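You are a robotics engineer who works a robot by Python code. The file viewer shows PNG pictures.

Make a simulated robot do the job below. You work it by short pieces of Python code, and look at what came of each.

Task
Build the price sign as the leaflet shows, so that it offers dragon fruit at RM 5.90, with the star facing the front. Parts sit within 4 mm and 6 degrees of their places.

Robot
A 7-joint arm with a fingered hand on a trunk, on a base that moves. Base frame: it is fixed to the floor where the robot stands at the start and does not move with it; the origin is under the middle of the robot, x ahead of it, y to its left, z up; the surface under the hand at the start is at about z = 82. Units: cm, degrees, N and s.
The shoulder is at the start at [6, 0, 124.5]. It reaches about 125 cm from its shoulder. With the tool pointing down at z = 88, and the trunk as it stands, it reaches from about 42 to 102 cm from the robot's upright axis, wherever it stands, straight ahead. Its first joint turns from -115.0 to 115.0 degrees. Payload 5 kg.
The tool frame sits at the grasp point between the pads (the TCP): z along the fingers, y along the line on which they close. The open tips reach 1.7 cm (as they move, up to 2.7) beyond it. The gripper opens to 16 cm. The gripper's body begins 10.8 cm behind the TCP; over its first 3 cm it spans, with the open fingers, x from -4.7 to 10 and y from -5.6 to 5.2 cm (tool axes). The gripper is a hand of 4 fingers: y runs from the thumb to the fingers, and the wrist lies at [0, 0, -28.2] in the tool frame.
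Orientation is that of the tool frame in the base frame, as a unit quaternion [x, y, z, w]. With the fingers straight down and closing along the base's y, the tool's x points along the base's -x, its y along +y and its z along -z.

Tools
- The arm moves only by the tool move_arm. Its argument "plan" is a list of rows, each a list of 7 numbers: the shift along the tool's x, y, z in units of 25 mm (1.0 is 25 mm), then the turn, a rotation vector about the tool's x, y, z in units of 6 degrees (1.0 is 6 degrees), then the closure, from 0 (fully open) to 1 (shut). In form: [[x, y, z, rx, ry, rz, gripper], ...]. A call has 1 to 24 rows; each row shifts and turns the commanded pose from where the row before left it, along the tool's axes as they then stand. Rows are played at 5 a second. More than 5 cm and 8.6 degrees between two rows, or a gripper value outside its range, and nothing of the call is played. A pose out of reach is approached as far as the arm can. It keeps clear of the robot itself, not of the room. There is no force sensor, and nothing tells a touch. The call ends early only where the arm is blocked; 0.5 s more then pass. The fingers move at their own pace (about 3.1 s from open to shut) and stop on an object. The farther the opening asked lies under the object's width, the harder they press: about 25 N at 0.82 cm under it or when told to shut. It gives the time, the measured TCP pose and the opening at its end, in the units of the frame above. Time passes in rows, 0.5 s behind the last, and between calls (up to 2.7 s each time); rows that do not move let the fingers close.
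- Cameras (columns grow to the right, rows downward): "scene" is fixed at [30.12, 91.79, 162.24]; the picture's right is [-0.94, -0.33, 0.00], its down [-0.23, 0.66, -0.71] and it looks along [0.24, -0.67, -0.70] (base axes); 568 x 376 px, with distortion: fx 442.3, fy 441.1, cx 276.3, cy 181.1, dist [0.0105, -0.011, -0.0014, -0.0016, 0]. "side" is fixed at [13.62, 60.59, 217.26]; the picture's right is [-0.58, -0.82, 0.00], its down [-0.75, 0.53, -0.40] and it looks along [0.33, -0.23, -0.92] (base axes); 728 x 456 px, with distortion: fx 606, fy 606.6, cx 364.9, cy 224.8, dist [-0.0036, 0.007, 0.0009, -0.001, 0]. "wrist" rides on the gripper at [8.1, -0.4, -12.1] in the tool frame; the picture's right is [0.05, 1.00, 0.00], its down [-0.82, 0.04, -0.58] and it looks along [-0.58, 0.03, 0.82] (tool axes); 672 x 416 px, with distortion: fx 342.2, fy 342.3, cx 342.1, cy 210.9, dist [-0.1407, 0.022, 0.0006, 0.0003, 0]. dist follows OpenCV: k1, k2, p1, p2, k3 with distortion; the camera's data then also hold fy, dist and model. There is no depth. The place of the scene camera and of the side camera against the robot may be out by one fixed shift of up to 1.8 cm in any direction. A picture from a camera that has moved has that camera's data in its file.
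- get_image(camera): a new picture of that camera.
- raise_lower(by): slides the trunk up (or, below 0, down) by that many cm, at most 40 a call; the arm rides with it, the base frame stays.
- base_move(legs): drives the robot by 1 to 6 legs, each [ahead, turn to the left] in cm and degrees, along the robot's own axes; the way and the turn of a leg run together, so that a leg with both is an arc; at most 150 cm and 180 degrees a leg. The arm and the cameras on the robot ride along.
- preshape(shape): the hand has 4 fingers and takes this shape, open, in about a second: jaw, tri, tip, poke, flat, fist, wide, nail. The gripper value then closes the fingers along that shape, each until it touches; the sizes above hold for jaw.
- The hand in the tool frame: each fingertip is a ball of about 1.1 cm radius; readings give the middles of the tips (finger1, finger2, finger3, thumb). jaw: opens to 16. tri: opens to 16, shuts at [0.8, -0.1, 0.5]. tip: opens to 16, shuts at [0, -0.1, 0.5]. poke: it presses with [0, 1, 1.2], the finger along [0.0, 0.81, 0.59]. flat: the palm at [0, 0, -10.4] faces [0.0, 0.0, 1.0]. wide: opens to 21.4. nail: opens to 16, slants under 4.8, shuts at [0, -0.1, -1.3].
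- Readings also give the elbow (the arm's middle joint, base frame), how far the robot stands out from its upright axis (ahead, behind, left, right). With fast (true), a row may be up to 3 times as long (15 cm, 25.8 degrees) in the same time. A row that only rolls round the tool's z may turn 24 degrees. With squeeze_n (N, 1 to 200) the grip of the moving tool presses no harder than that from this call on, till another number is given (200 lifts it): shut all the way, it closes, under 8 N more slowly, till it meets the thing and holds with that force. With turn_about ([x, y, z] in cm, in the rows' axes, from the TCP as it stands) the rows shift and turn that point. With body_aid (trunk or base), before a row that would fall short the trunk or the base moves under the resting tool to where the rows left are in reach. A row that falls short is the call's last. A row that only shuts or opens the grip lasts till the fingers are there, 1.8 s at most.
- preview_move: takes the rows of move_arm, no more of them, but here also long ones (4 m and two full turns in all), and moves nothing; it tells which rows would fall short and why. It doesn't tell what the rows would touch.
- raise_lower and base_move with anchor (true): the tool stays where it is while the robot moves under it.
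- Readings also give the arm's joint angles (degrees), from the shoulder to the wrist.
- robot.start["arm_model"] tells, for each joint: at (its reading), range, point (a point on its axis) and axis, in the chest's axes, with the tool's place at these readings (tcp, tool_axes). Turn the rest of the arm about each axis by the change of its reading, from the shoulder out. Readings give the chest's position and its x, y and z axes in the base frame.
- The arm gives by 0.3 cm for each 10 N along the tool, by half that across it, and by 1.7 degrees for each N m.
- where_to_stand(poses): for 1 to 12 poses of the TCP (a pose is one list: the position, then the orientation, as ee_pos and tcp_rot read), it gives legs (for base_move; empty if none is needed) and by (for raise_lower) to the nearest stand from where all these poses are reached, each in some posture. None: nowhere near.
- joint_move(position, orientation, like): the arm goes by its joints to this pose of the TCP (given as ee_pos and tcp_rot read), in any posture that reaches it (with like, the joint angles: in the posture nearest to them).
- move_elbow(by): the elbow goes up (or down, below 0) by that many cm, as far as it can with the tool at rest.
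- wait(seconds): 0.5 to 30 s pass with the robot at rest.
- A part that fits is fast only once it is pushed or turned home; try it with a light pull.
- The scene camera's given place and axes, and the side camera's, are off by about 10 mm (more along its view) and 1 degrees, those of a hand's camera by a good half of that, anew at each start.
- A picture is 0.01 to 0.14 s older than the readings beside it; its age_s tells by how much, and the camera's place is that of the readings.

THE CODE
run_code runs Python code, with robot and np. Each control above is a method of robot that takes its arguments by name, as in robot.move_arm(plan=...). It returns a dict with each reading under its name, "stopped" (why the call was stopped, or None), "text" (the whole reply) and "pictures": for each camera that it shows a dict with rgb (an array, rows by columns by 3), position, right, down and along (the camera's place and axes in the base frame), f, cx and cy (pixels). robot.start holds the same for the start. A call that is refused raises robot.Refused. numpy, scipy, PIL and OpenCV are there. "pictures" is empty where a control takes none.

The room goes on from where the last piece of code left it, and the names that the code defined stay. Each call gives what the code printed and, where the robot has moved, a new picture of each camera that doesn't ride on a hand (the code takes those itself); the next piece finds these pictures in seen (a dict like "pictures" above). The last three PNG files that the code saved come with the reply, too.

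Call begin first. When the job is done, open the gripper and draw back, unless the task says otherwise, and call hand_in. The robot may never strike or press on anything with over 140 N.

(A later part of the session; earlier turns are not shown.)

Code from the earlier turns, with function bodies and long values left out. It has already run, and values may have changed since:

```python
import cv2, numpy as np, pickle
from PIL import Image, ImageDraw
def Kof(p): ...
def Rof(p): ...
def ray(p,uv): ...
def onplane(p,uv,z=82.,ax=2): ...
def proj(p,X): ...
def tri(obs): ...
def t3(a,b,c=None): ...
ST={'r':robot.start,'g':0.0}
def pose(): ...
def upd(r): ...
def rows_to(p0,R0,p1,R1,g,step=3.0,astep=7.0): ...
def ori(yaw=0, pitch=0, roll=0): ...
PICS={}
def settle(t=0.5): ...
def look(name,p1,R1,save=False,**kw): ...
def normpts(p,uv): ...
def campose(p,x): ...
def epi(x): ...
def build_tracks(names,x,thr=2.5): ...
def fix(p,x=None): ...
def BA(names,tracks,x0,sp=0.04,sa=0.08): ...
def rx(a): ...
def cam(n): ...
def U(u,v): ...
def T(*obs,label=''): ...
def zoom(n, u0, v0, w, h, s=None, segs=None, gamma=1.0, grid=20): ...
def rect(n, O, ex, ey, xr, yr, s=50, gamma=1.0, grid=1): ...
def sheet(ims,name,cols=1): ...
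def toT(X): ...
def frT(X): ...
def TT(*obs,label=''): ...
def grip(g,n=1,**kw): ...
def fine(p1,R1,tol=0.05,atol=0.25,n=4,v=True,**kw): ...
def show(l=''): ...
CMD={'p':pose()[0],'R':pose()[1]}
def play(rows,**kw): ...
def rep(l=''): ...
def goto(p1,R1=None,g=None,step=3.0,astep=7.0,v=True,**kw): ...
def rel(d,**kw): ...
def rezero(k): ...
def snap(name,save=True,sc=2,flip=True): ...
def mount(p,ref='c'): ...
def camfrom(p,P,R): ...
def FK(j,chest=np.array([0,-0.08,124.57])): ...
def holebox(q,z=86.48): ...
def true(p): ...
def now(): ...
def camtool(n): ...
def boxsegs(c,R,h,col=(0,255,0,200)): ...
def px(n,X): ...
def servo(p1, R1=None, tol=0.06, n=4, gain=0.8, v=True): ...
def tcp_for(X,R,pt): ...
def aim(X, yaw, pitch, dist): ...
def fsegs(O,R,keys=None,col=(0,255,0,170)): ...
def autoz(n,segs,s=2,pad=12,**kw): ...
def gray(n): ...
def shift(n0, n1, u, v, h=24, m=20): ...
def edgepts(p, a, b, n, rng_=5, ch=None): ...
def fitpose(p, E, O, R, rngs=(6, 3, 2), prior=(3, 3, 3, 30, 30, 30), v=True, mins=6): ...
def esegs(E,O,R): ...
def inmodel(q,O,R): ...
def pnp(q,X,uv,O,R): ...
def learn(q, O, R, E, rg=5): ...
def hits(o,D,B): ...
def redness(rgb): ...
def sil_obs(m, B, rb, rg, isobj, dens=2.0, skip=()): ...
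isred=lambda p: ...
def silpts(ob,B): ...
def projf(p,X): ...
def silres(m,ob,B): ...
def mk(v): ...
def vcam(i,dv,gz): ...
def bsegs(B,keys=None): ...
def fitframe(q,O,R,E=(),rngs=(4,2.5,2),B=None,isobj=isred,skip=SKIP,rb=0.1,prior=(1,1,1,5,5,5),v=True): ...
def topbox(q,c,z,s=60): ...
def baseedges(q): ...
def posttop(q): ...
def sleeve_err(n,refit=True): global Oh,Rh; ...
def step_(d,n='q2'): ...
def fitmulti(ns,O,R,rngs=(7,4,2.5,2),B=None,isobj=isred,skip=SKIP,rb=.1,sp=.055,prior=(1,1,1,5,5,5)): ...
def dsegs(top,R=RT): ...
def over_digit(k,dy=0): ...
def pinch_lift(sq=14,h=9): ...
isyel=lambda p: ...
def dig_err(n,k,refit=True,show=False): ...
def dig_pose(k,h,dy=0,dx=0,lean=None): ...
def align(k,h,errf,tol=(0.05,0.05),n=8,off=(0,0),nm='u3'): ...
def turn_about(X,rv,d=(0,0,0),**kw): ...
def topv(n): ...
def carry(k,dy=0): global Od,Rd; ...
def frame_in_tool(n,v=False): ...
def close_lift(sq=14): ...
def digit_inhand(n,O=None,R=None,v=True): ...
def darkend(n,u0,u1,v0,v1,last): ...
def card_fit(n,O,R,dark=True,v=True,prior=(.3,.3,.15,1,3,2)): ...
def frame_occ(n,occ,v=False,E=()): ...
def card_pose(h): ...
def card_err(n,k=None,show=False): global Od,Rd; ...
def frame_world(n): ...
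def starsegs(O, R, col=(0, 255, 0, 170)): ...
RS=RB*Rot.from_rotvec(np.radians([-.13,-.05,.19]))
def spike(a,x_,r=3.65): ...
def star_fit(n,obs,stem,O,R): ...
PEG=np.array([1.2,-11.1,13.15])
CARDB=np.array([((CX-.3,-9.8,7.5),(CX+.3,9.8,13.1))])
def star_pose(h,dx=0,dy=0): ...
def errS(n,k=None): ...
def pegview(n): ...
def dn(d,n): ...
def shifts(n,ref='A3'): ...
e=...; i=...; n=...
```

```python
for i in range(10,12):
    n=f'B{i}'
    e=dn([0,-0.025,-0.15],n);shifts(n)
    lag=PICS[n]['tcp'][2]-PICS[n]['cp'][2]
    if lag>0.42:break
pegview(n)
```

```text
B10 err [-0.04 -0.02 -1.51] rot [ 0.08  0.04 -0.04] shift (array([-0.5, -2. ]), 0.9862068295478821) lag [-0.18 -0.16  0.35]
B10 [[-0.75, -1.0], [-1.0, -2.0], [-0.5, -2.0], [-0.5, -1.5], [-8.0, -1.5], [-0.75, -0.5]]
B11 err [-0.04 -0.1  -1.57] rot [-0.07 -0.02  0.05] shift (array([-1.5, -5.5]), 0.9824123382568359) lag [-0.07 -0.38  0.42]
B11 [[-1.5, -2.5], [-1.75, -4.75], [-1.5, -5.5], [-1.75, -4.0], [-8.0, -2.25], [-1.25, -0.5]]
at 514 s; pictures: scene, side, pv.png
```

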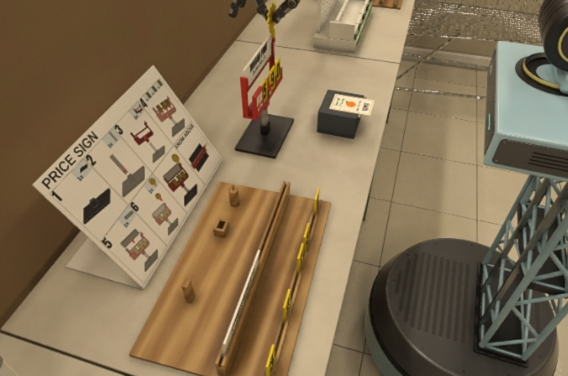

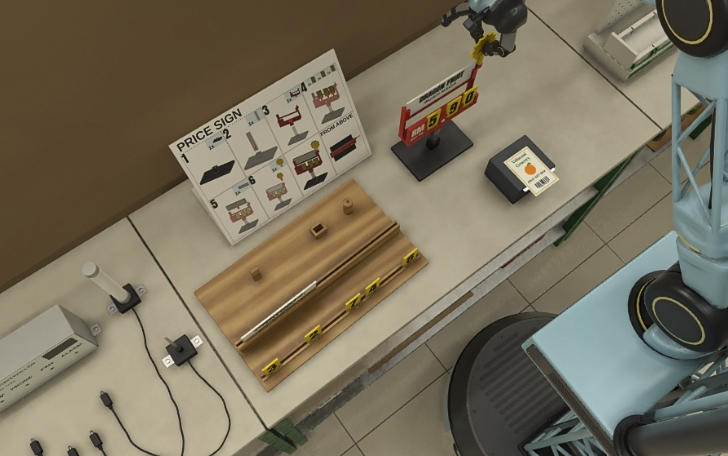

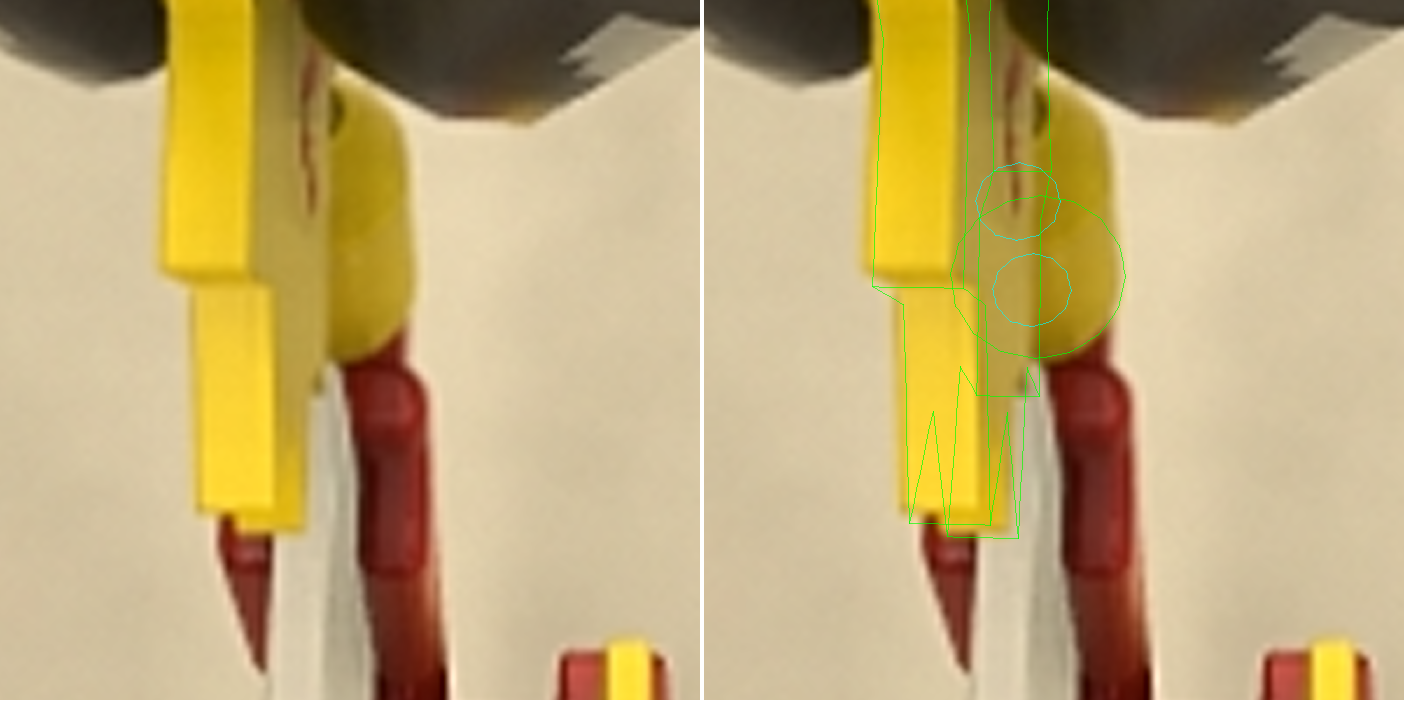

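```python
e=dn([0,0.03,0.25],'C0');shifts('C0')
grip(0.92,3);snap('C1',False);errS('C1');print(ST['r']['grip_width'])
grip(0.8,3);grip(0.68,3);snap('C2');errS('C2');print(ST['r']['grip_width'],ST['r']['fingertips'])
```

```text
C0 err [-0.04 -0.04 -1.52] rot [ 0.25 -0.08  0.09] shift (array([-1.25, -2.25]), 0.9815566539764404) lag [ 0.1  -0.03  0.34]
C0 [[-1.75, -0.75], [-1.75, -2.5], [-1.25, -2.25], [-0.75, -2.0], [-8.0, -1.75], [-0.75, -0.5]]
C1 err [-0.03  0.12 -1.59] rot [0.2  0.18 0.15] shift (array([ 1., -8.]), 0.6386018991470337) lag [ 0.05 -0.06  0.24]
1.5
C2 err [-0.03  0.11 -1.59] rot [0.18 0.2  0.16] shift (array([ 2., -8.]), 0.34124240279197693) lag [ 0.05 -0.07  0.24]
5.14 [[3.02, 12.49, -1.48], [0.01, 3.67, 0.68], [-3.02, 12.45, -1.45], [0.02, -3.75, 0.44]]
at 518 s; pictures: scene, side, C2.png
```

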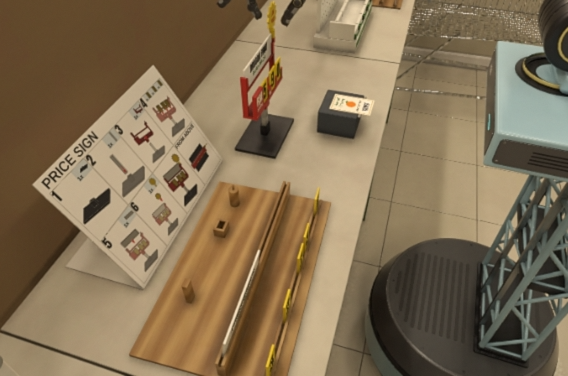

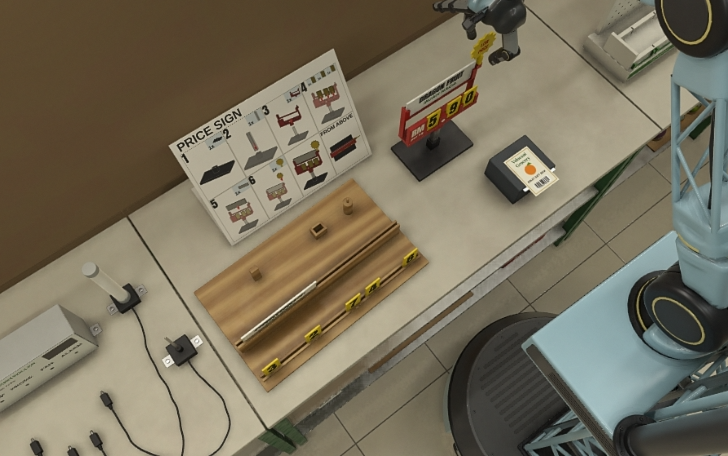

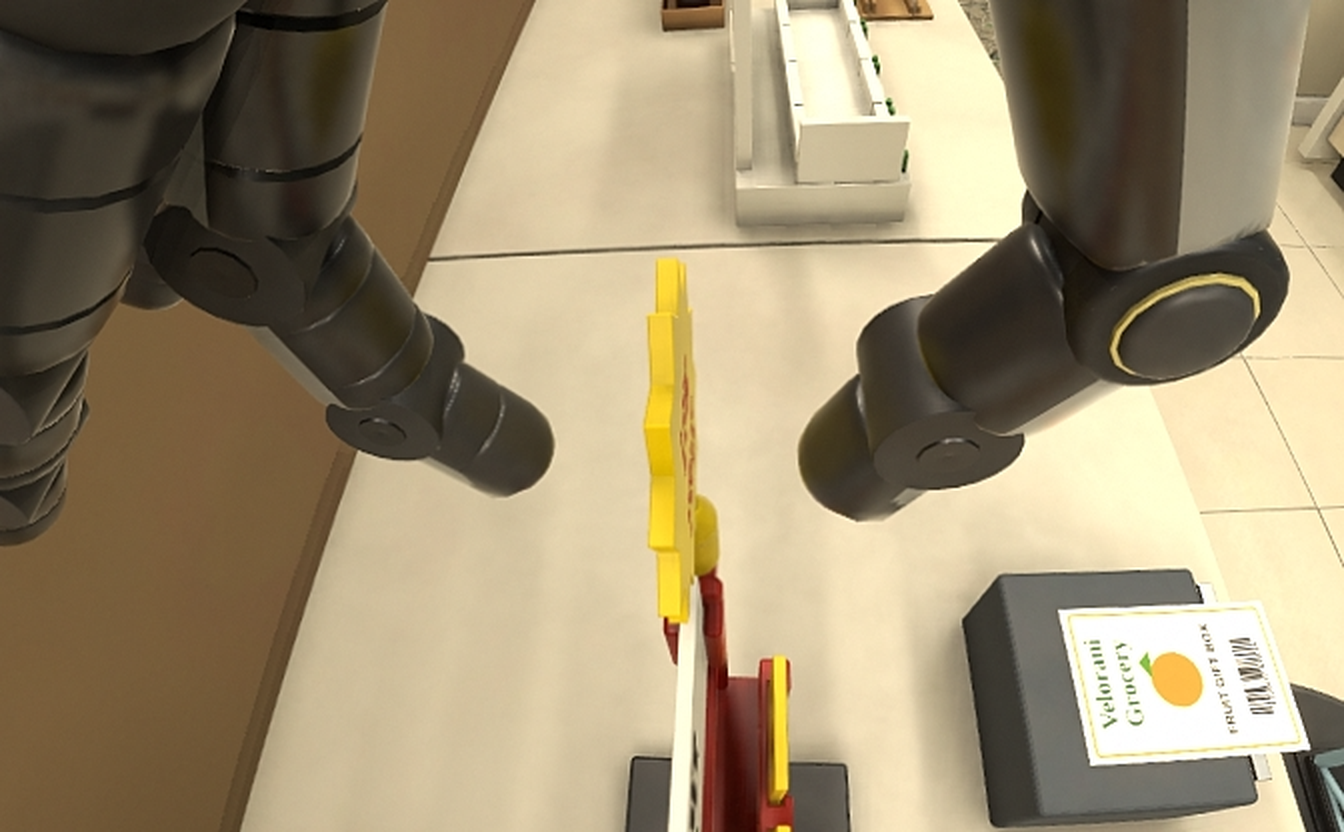

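```python
rel([0,0,5],step=1.0,v=False);rel([0,0,8],step=2.0);snap('C3',False)
goto([57,-6,127],CMD['R'],g=0.0)
upd(robot.preshape(shape='jaw'));ST['g']=0.0
goto([55,-3,122],ori(1.8,22,0))
look('s2',[54,-2,111],ori(1.8,22,0),True)
```

```text
cmd [ 71.49 -10.91 125.37] dev [-0.22 -0.33  0.14 -0.1   0.09 -0.01] w 5.16 t 521.0
 cmd [ 57.  -6. 127.] dev [-0.16  0.04 -0.13 -0.09 -0.24 -0.01] w 13.34 t 522.6
 cmd [ 55.  -3. 122.] dev [-0.14 -0.18  0.11 -0.01 -0.04  0.07] w 15.93 t 526.7
s2 [ 54.22  -2.   111.07] [-10.1, 5.9, -14.3, 141.8, 18.9, 11.1, -113.6]
at 529 s; pictures: scene, side, s2.png
```

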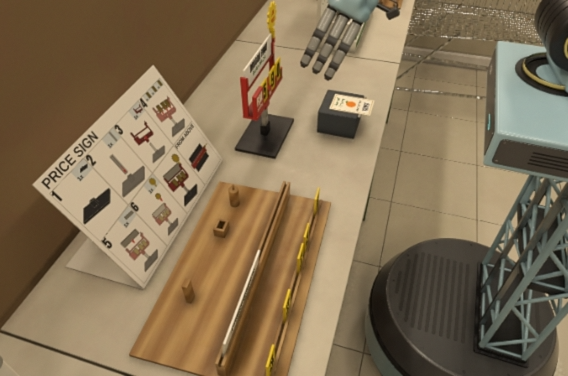

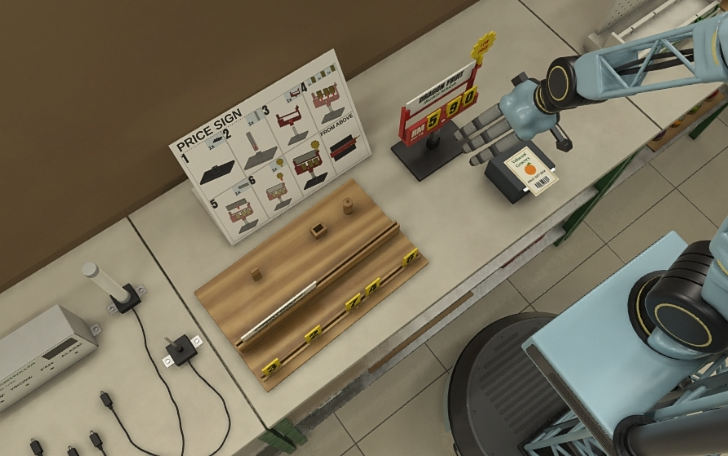

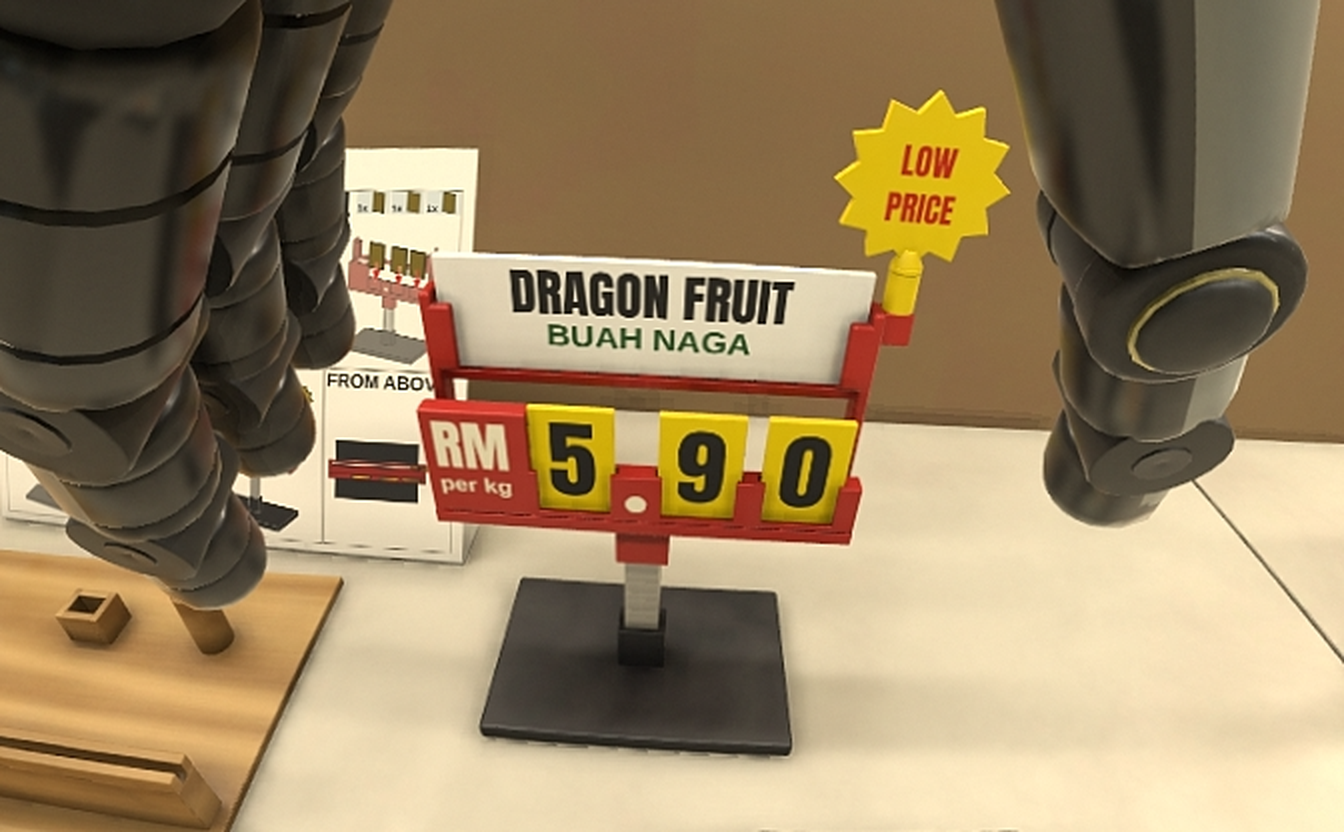

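```python
print(list(PICS.keys()))
sheet([zoom('s2',800,220,160,200,s=4,grid=0),zoom('s2',400,240,160,200,s=4,grid=0),zoom('s2',560,490,160,200,s=4,grid=0,gamma=0.7)],'chk',3)
Of,Rf=frame_occ('C3',CARDB)[:2]
q=camtool('C3')
S=starsegs(Of+Rf.apply(PEG+[0,0,-1.6]),Rf)
uv=px(q,[Of+Rf.apply(PEG+[0,0,3])])[0];print(uv)
sheet([zoom(q,uv[0]-100,uv[1]-130,200,260,s=3.2,grid=0),zoom(q,uv[0]-100,uv[1]-130,200,260,s=3.2,segs=S,grid=0)],'pv',2)
```

```text
['w0', 'a1', 'a2', 'b1', 'b2', 'b3', 'b4', 'b5', 'b6', 'b7', 'b8', 'b9', 'b10', 'c1', 'c2', 'c3', 'c4', 'c5', 'c6', 'c7', 'd1', 'd2', 'd3', 'e8', 'e10', 'e_tri', 'e_jaw', 'f1', 'f2', 'g0', 'g1', 'g2', 'g3', 'g4', 'g5', 'g6', 'g7', 'g8', 'g9', 'h1', '_', 'h2', 'h3', 'h4', 'h5', 'h6', 'h7', 'h8', 'h9', 'i0', 'i1', 'i2', 'i3', 'i4', 'j0', 'j1', 'j2', 'j3', 'j4', 'j5', 'k1', 'k2', 'k3', 'l1', 'l2', 'l3', 'm0', 'm1', 'm2', 'm3', 'm4', 'm5', 'm6', 'n1', 'n2', 'n3', 'n4', 'n5', 'o1', 'p0', 'p1', 'p2', 'p3', 'p4', 'q0', 'q1', 'q2', 'q3', 'r0', 'r1', 's1', 's2', 't1', 't2', 't3', 't4', 'u1', 'u2', 'u3', 'u4', 'u5', 'u6', 'u7', 'v0', 't5', 'w1', 'w2', 'w3', 'w4', 'w5', 'x1', 'x2', 'x3', 'x4', 'x5', 'x6', 'y1', 'y2', 'y3', 'y4', 'y5', 'y6', 'y7', 'y8', 'z_1', 'z_2', 'z_3', 'z_4', 'z_5', 'A1', 'A2', 'A3', 'A4', 'A5', 'B0', 'B1', 'B2', 'B3', 'B4', 'B5', 'B6', 'B7', 'B8', 'B9', 'B10', 'B11', 'C0', 'C1', 'C2', 'C3']
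[705.11 647.77]
at 529 s; pictures: chk.png, pv.png
```

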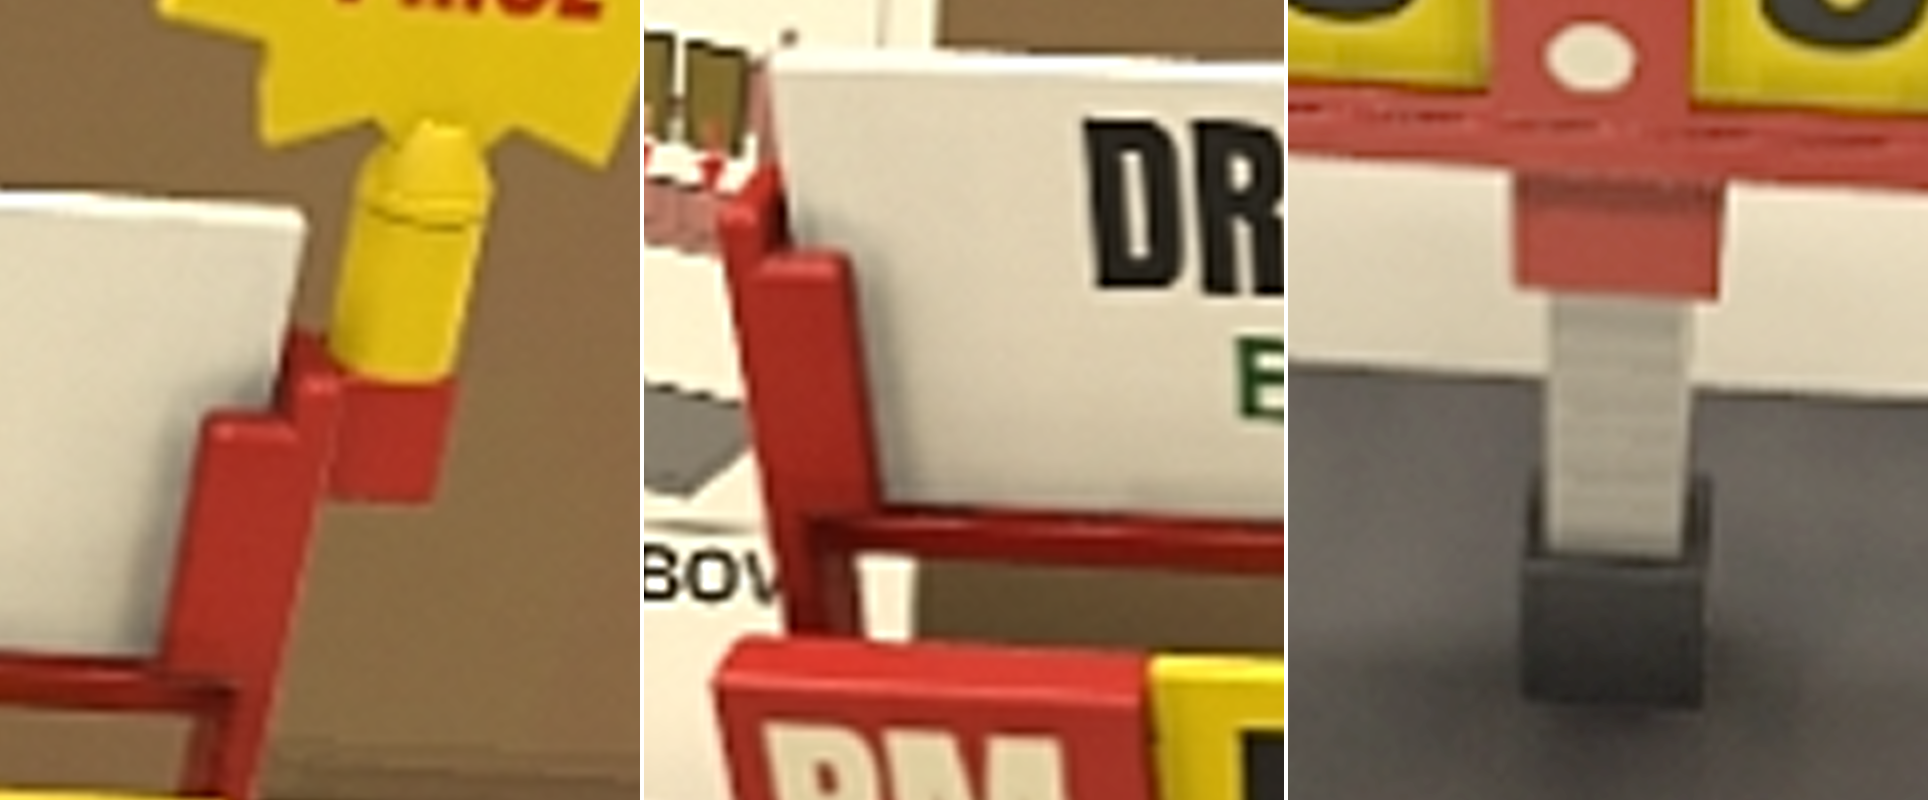

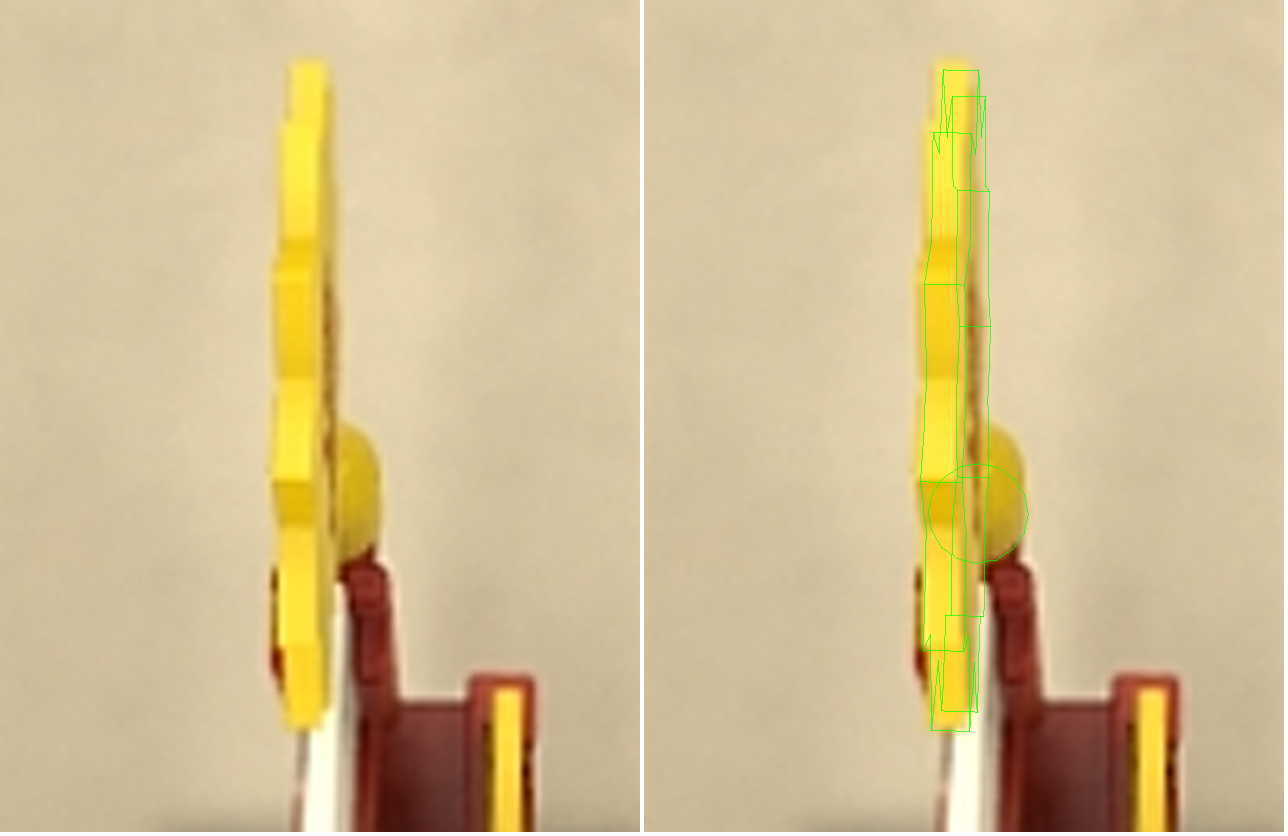

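```python
goto([52,0,122],ori(1.8,22,0))
look('F1',[56,24,116],ori(1.8,15,0),True)
a=robot.start['pictures']['side']['rgb'];b=robot.get_image(camera='side')['pictures']['side']['rgb']
Image.fromarray(np.vstack([a,b])).resize((1092,1368),Image.LANCZOS).save('cmp.png')
```

```text
cmd [ 52.   0. 122.] dev [ 0.02  0.14  0.1  -0.12 -0.15  0.04] w 15.93 t 530.0
F1 [ 55.97  24.43 115.8 ] [-31.3, 10.7, -2.1, 124.8, -12.5, 31.6, -52.3]
at 533 s; pictures: scene, side, F1.png, cmp.png
```

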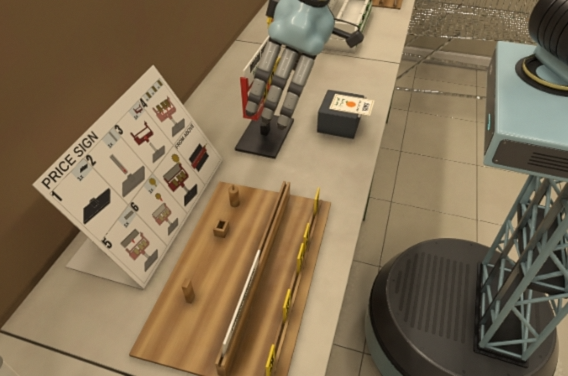

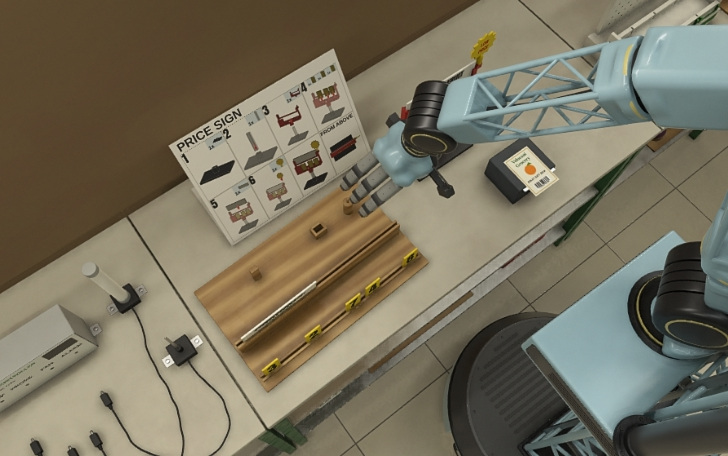

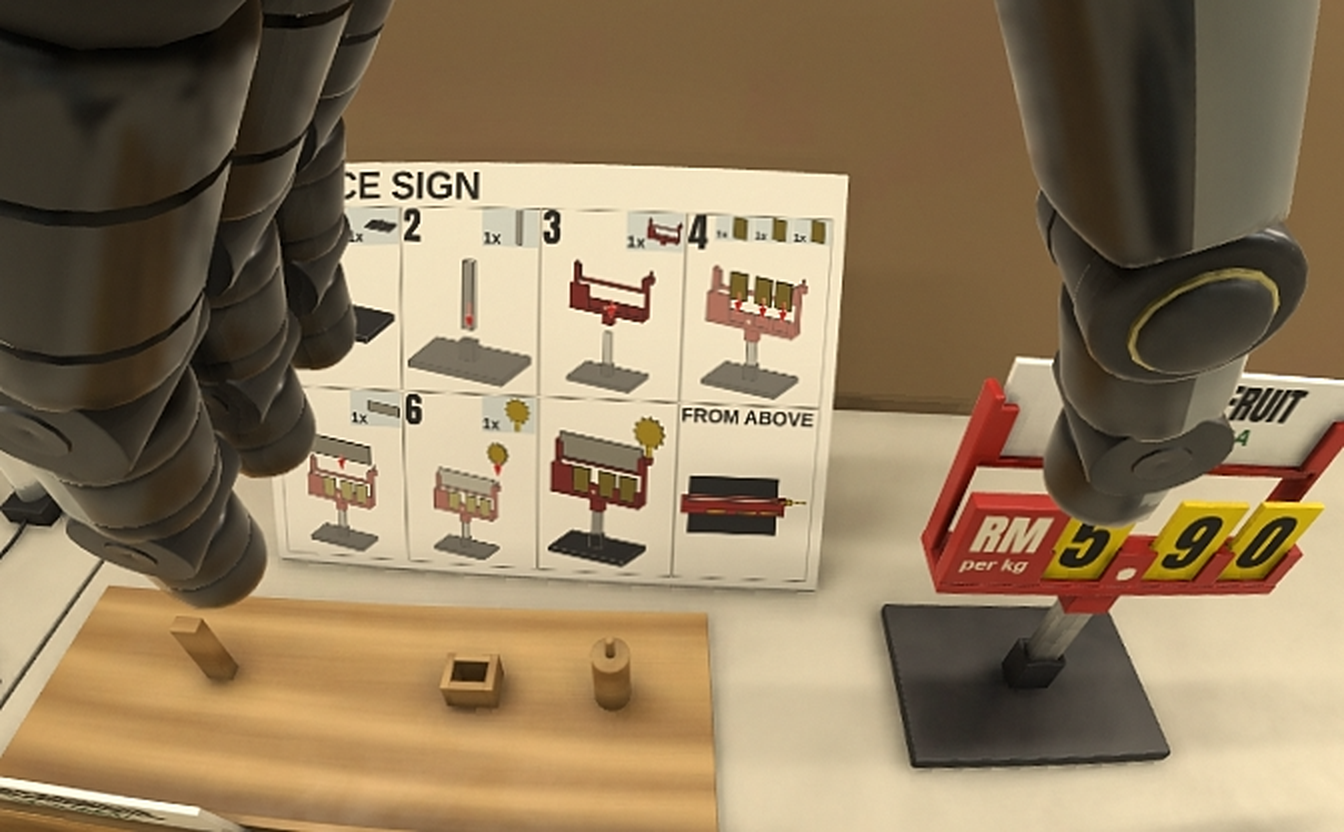

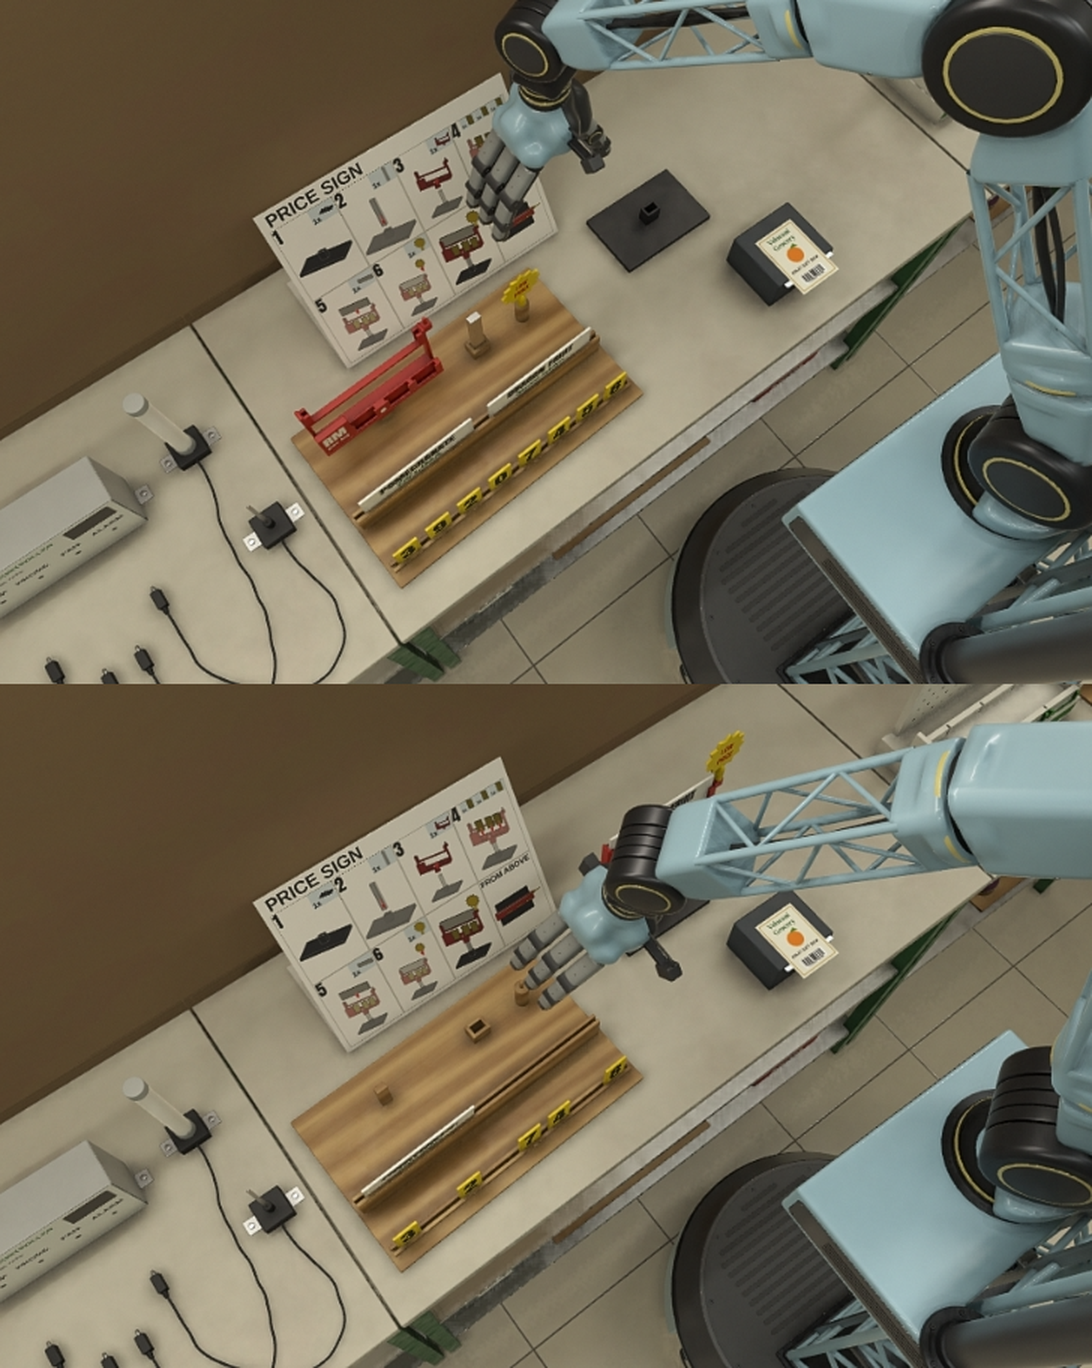

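```python
goto([50,20,124],ori(1.8,15,0))
look('F2',[48,0,122],ori(1.8,24,0),True)
upd(robot.wait(seconds=3));snap('F3',False)
print(shift('F2','F3',700,450,40,8), ST['r']['grip_width'])
```

```text
cmd [ 50.  20. 124.] dev [ 0.11 -0.18  0.26  0.25 -0.17 -0.15] w 15.93 t 534.0
F2 [ 47.83  -0.13 122.05] [-22.0, -14.7, -19.9, 143.7, -10.8, 26.6, -81.6]
(array([-0., -0.]), 0.99759840965271) 15.93
at 540 s; pictures: scene, side, F2.png
```

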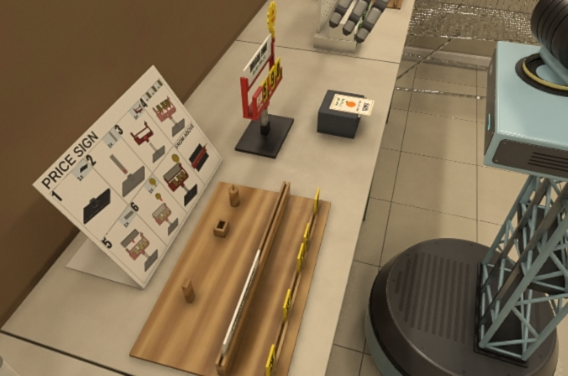

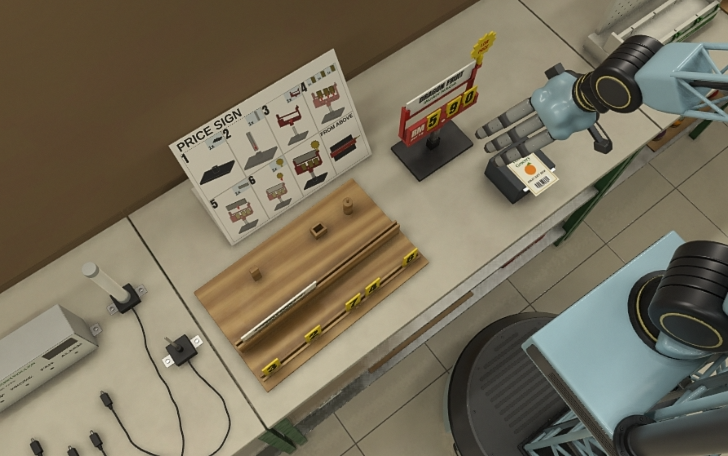

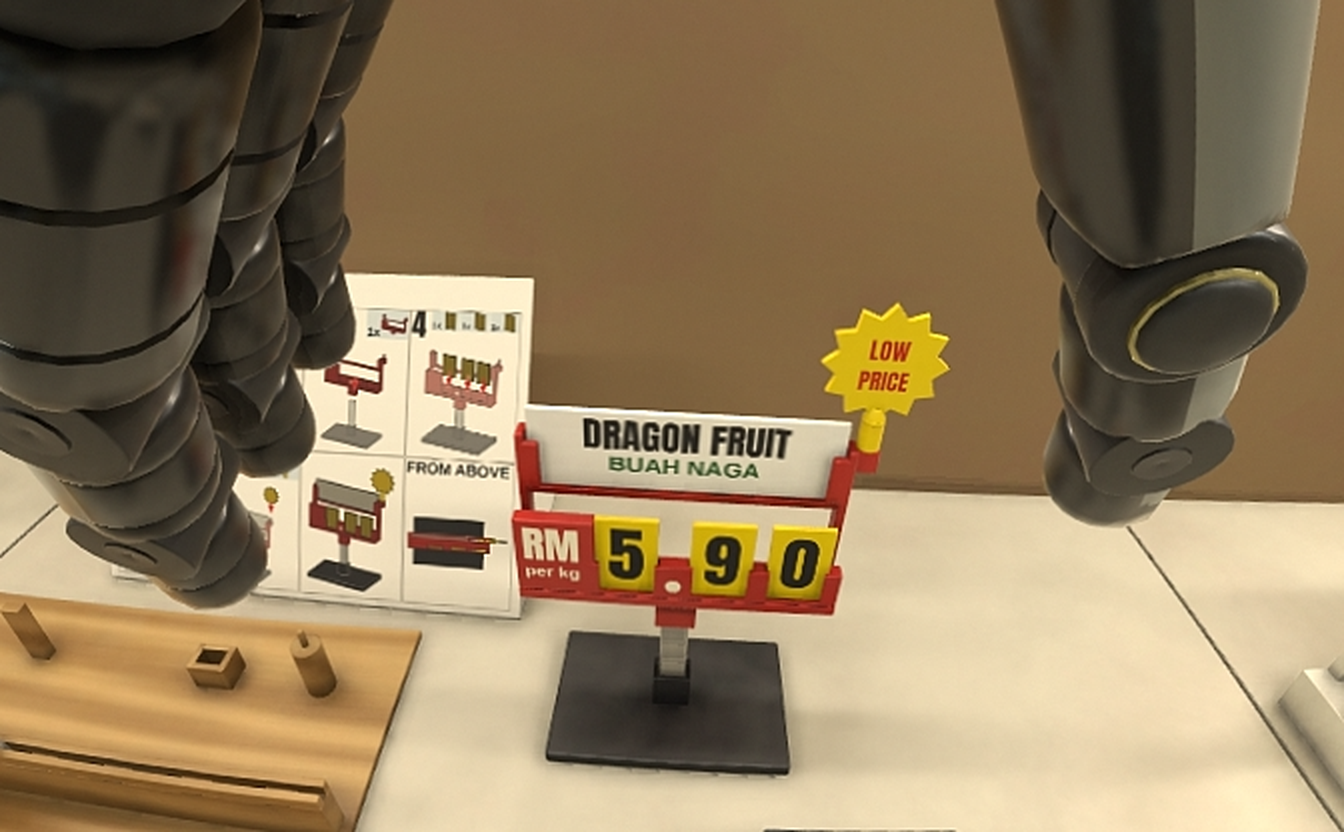

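Request:
hand_in()

```text
Handed in.
```

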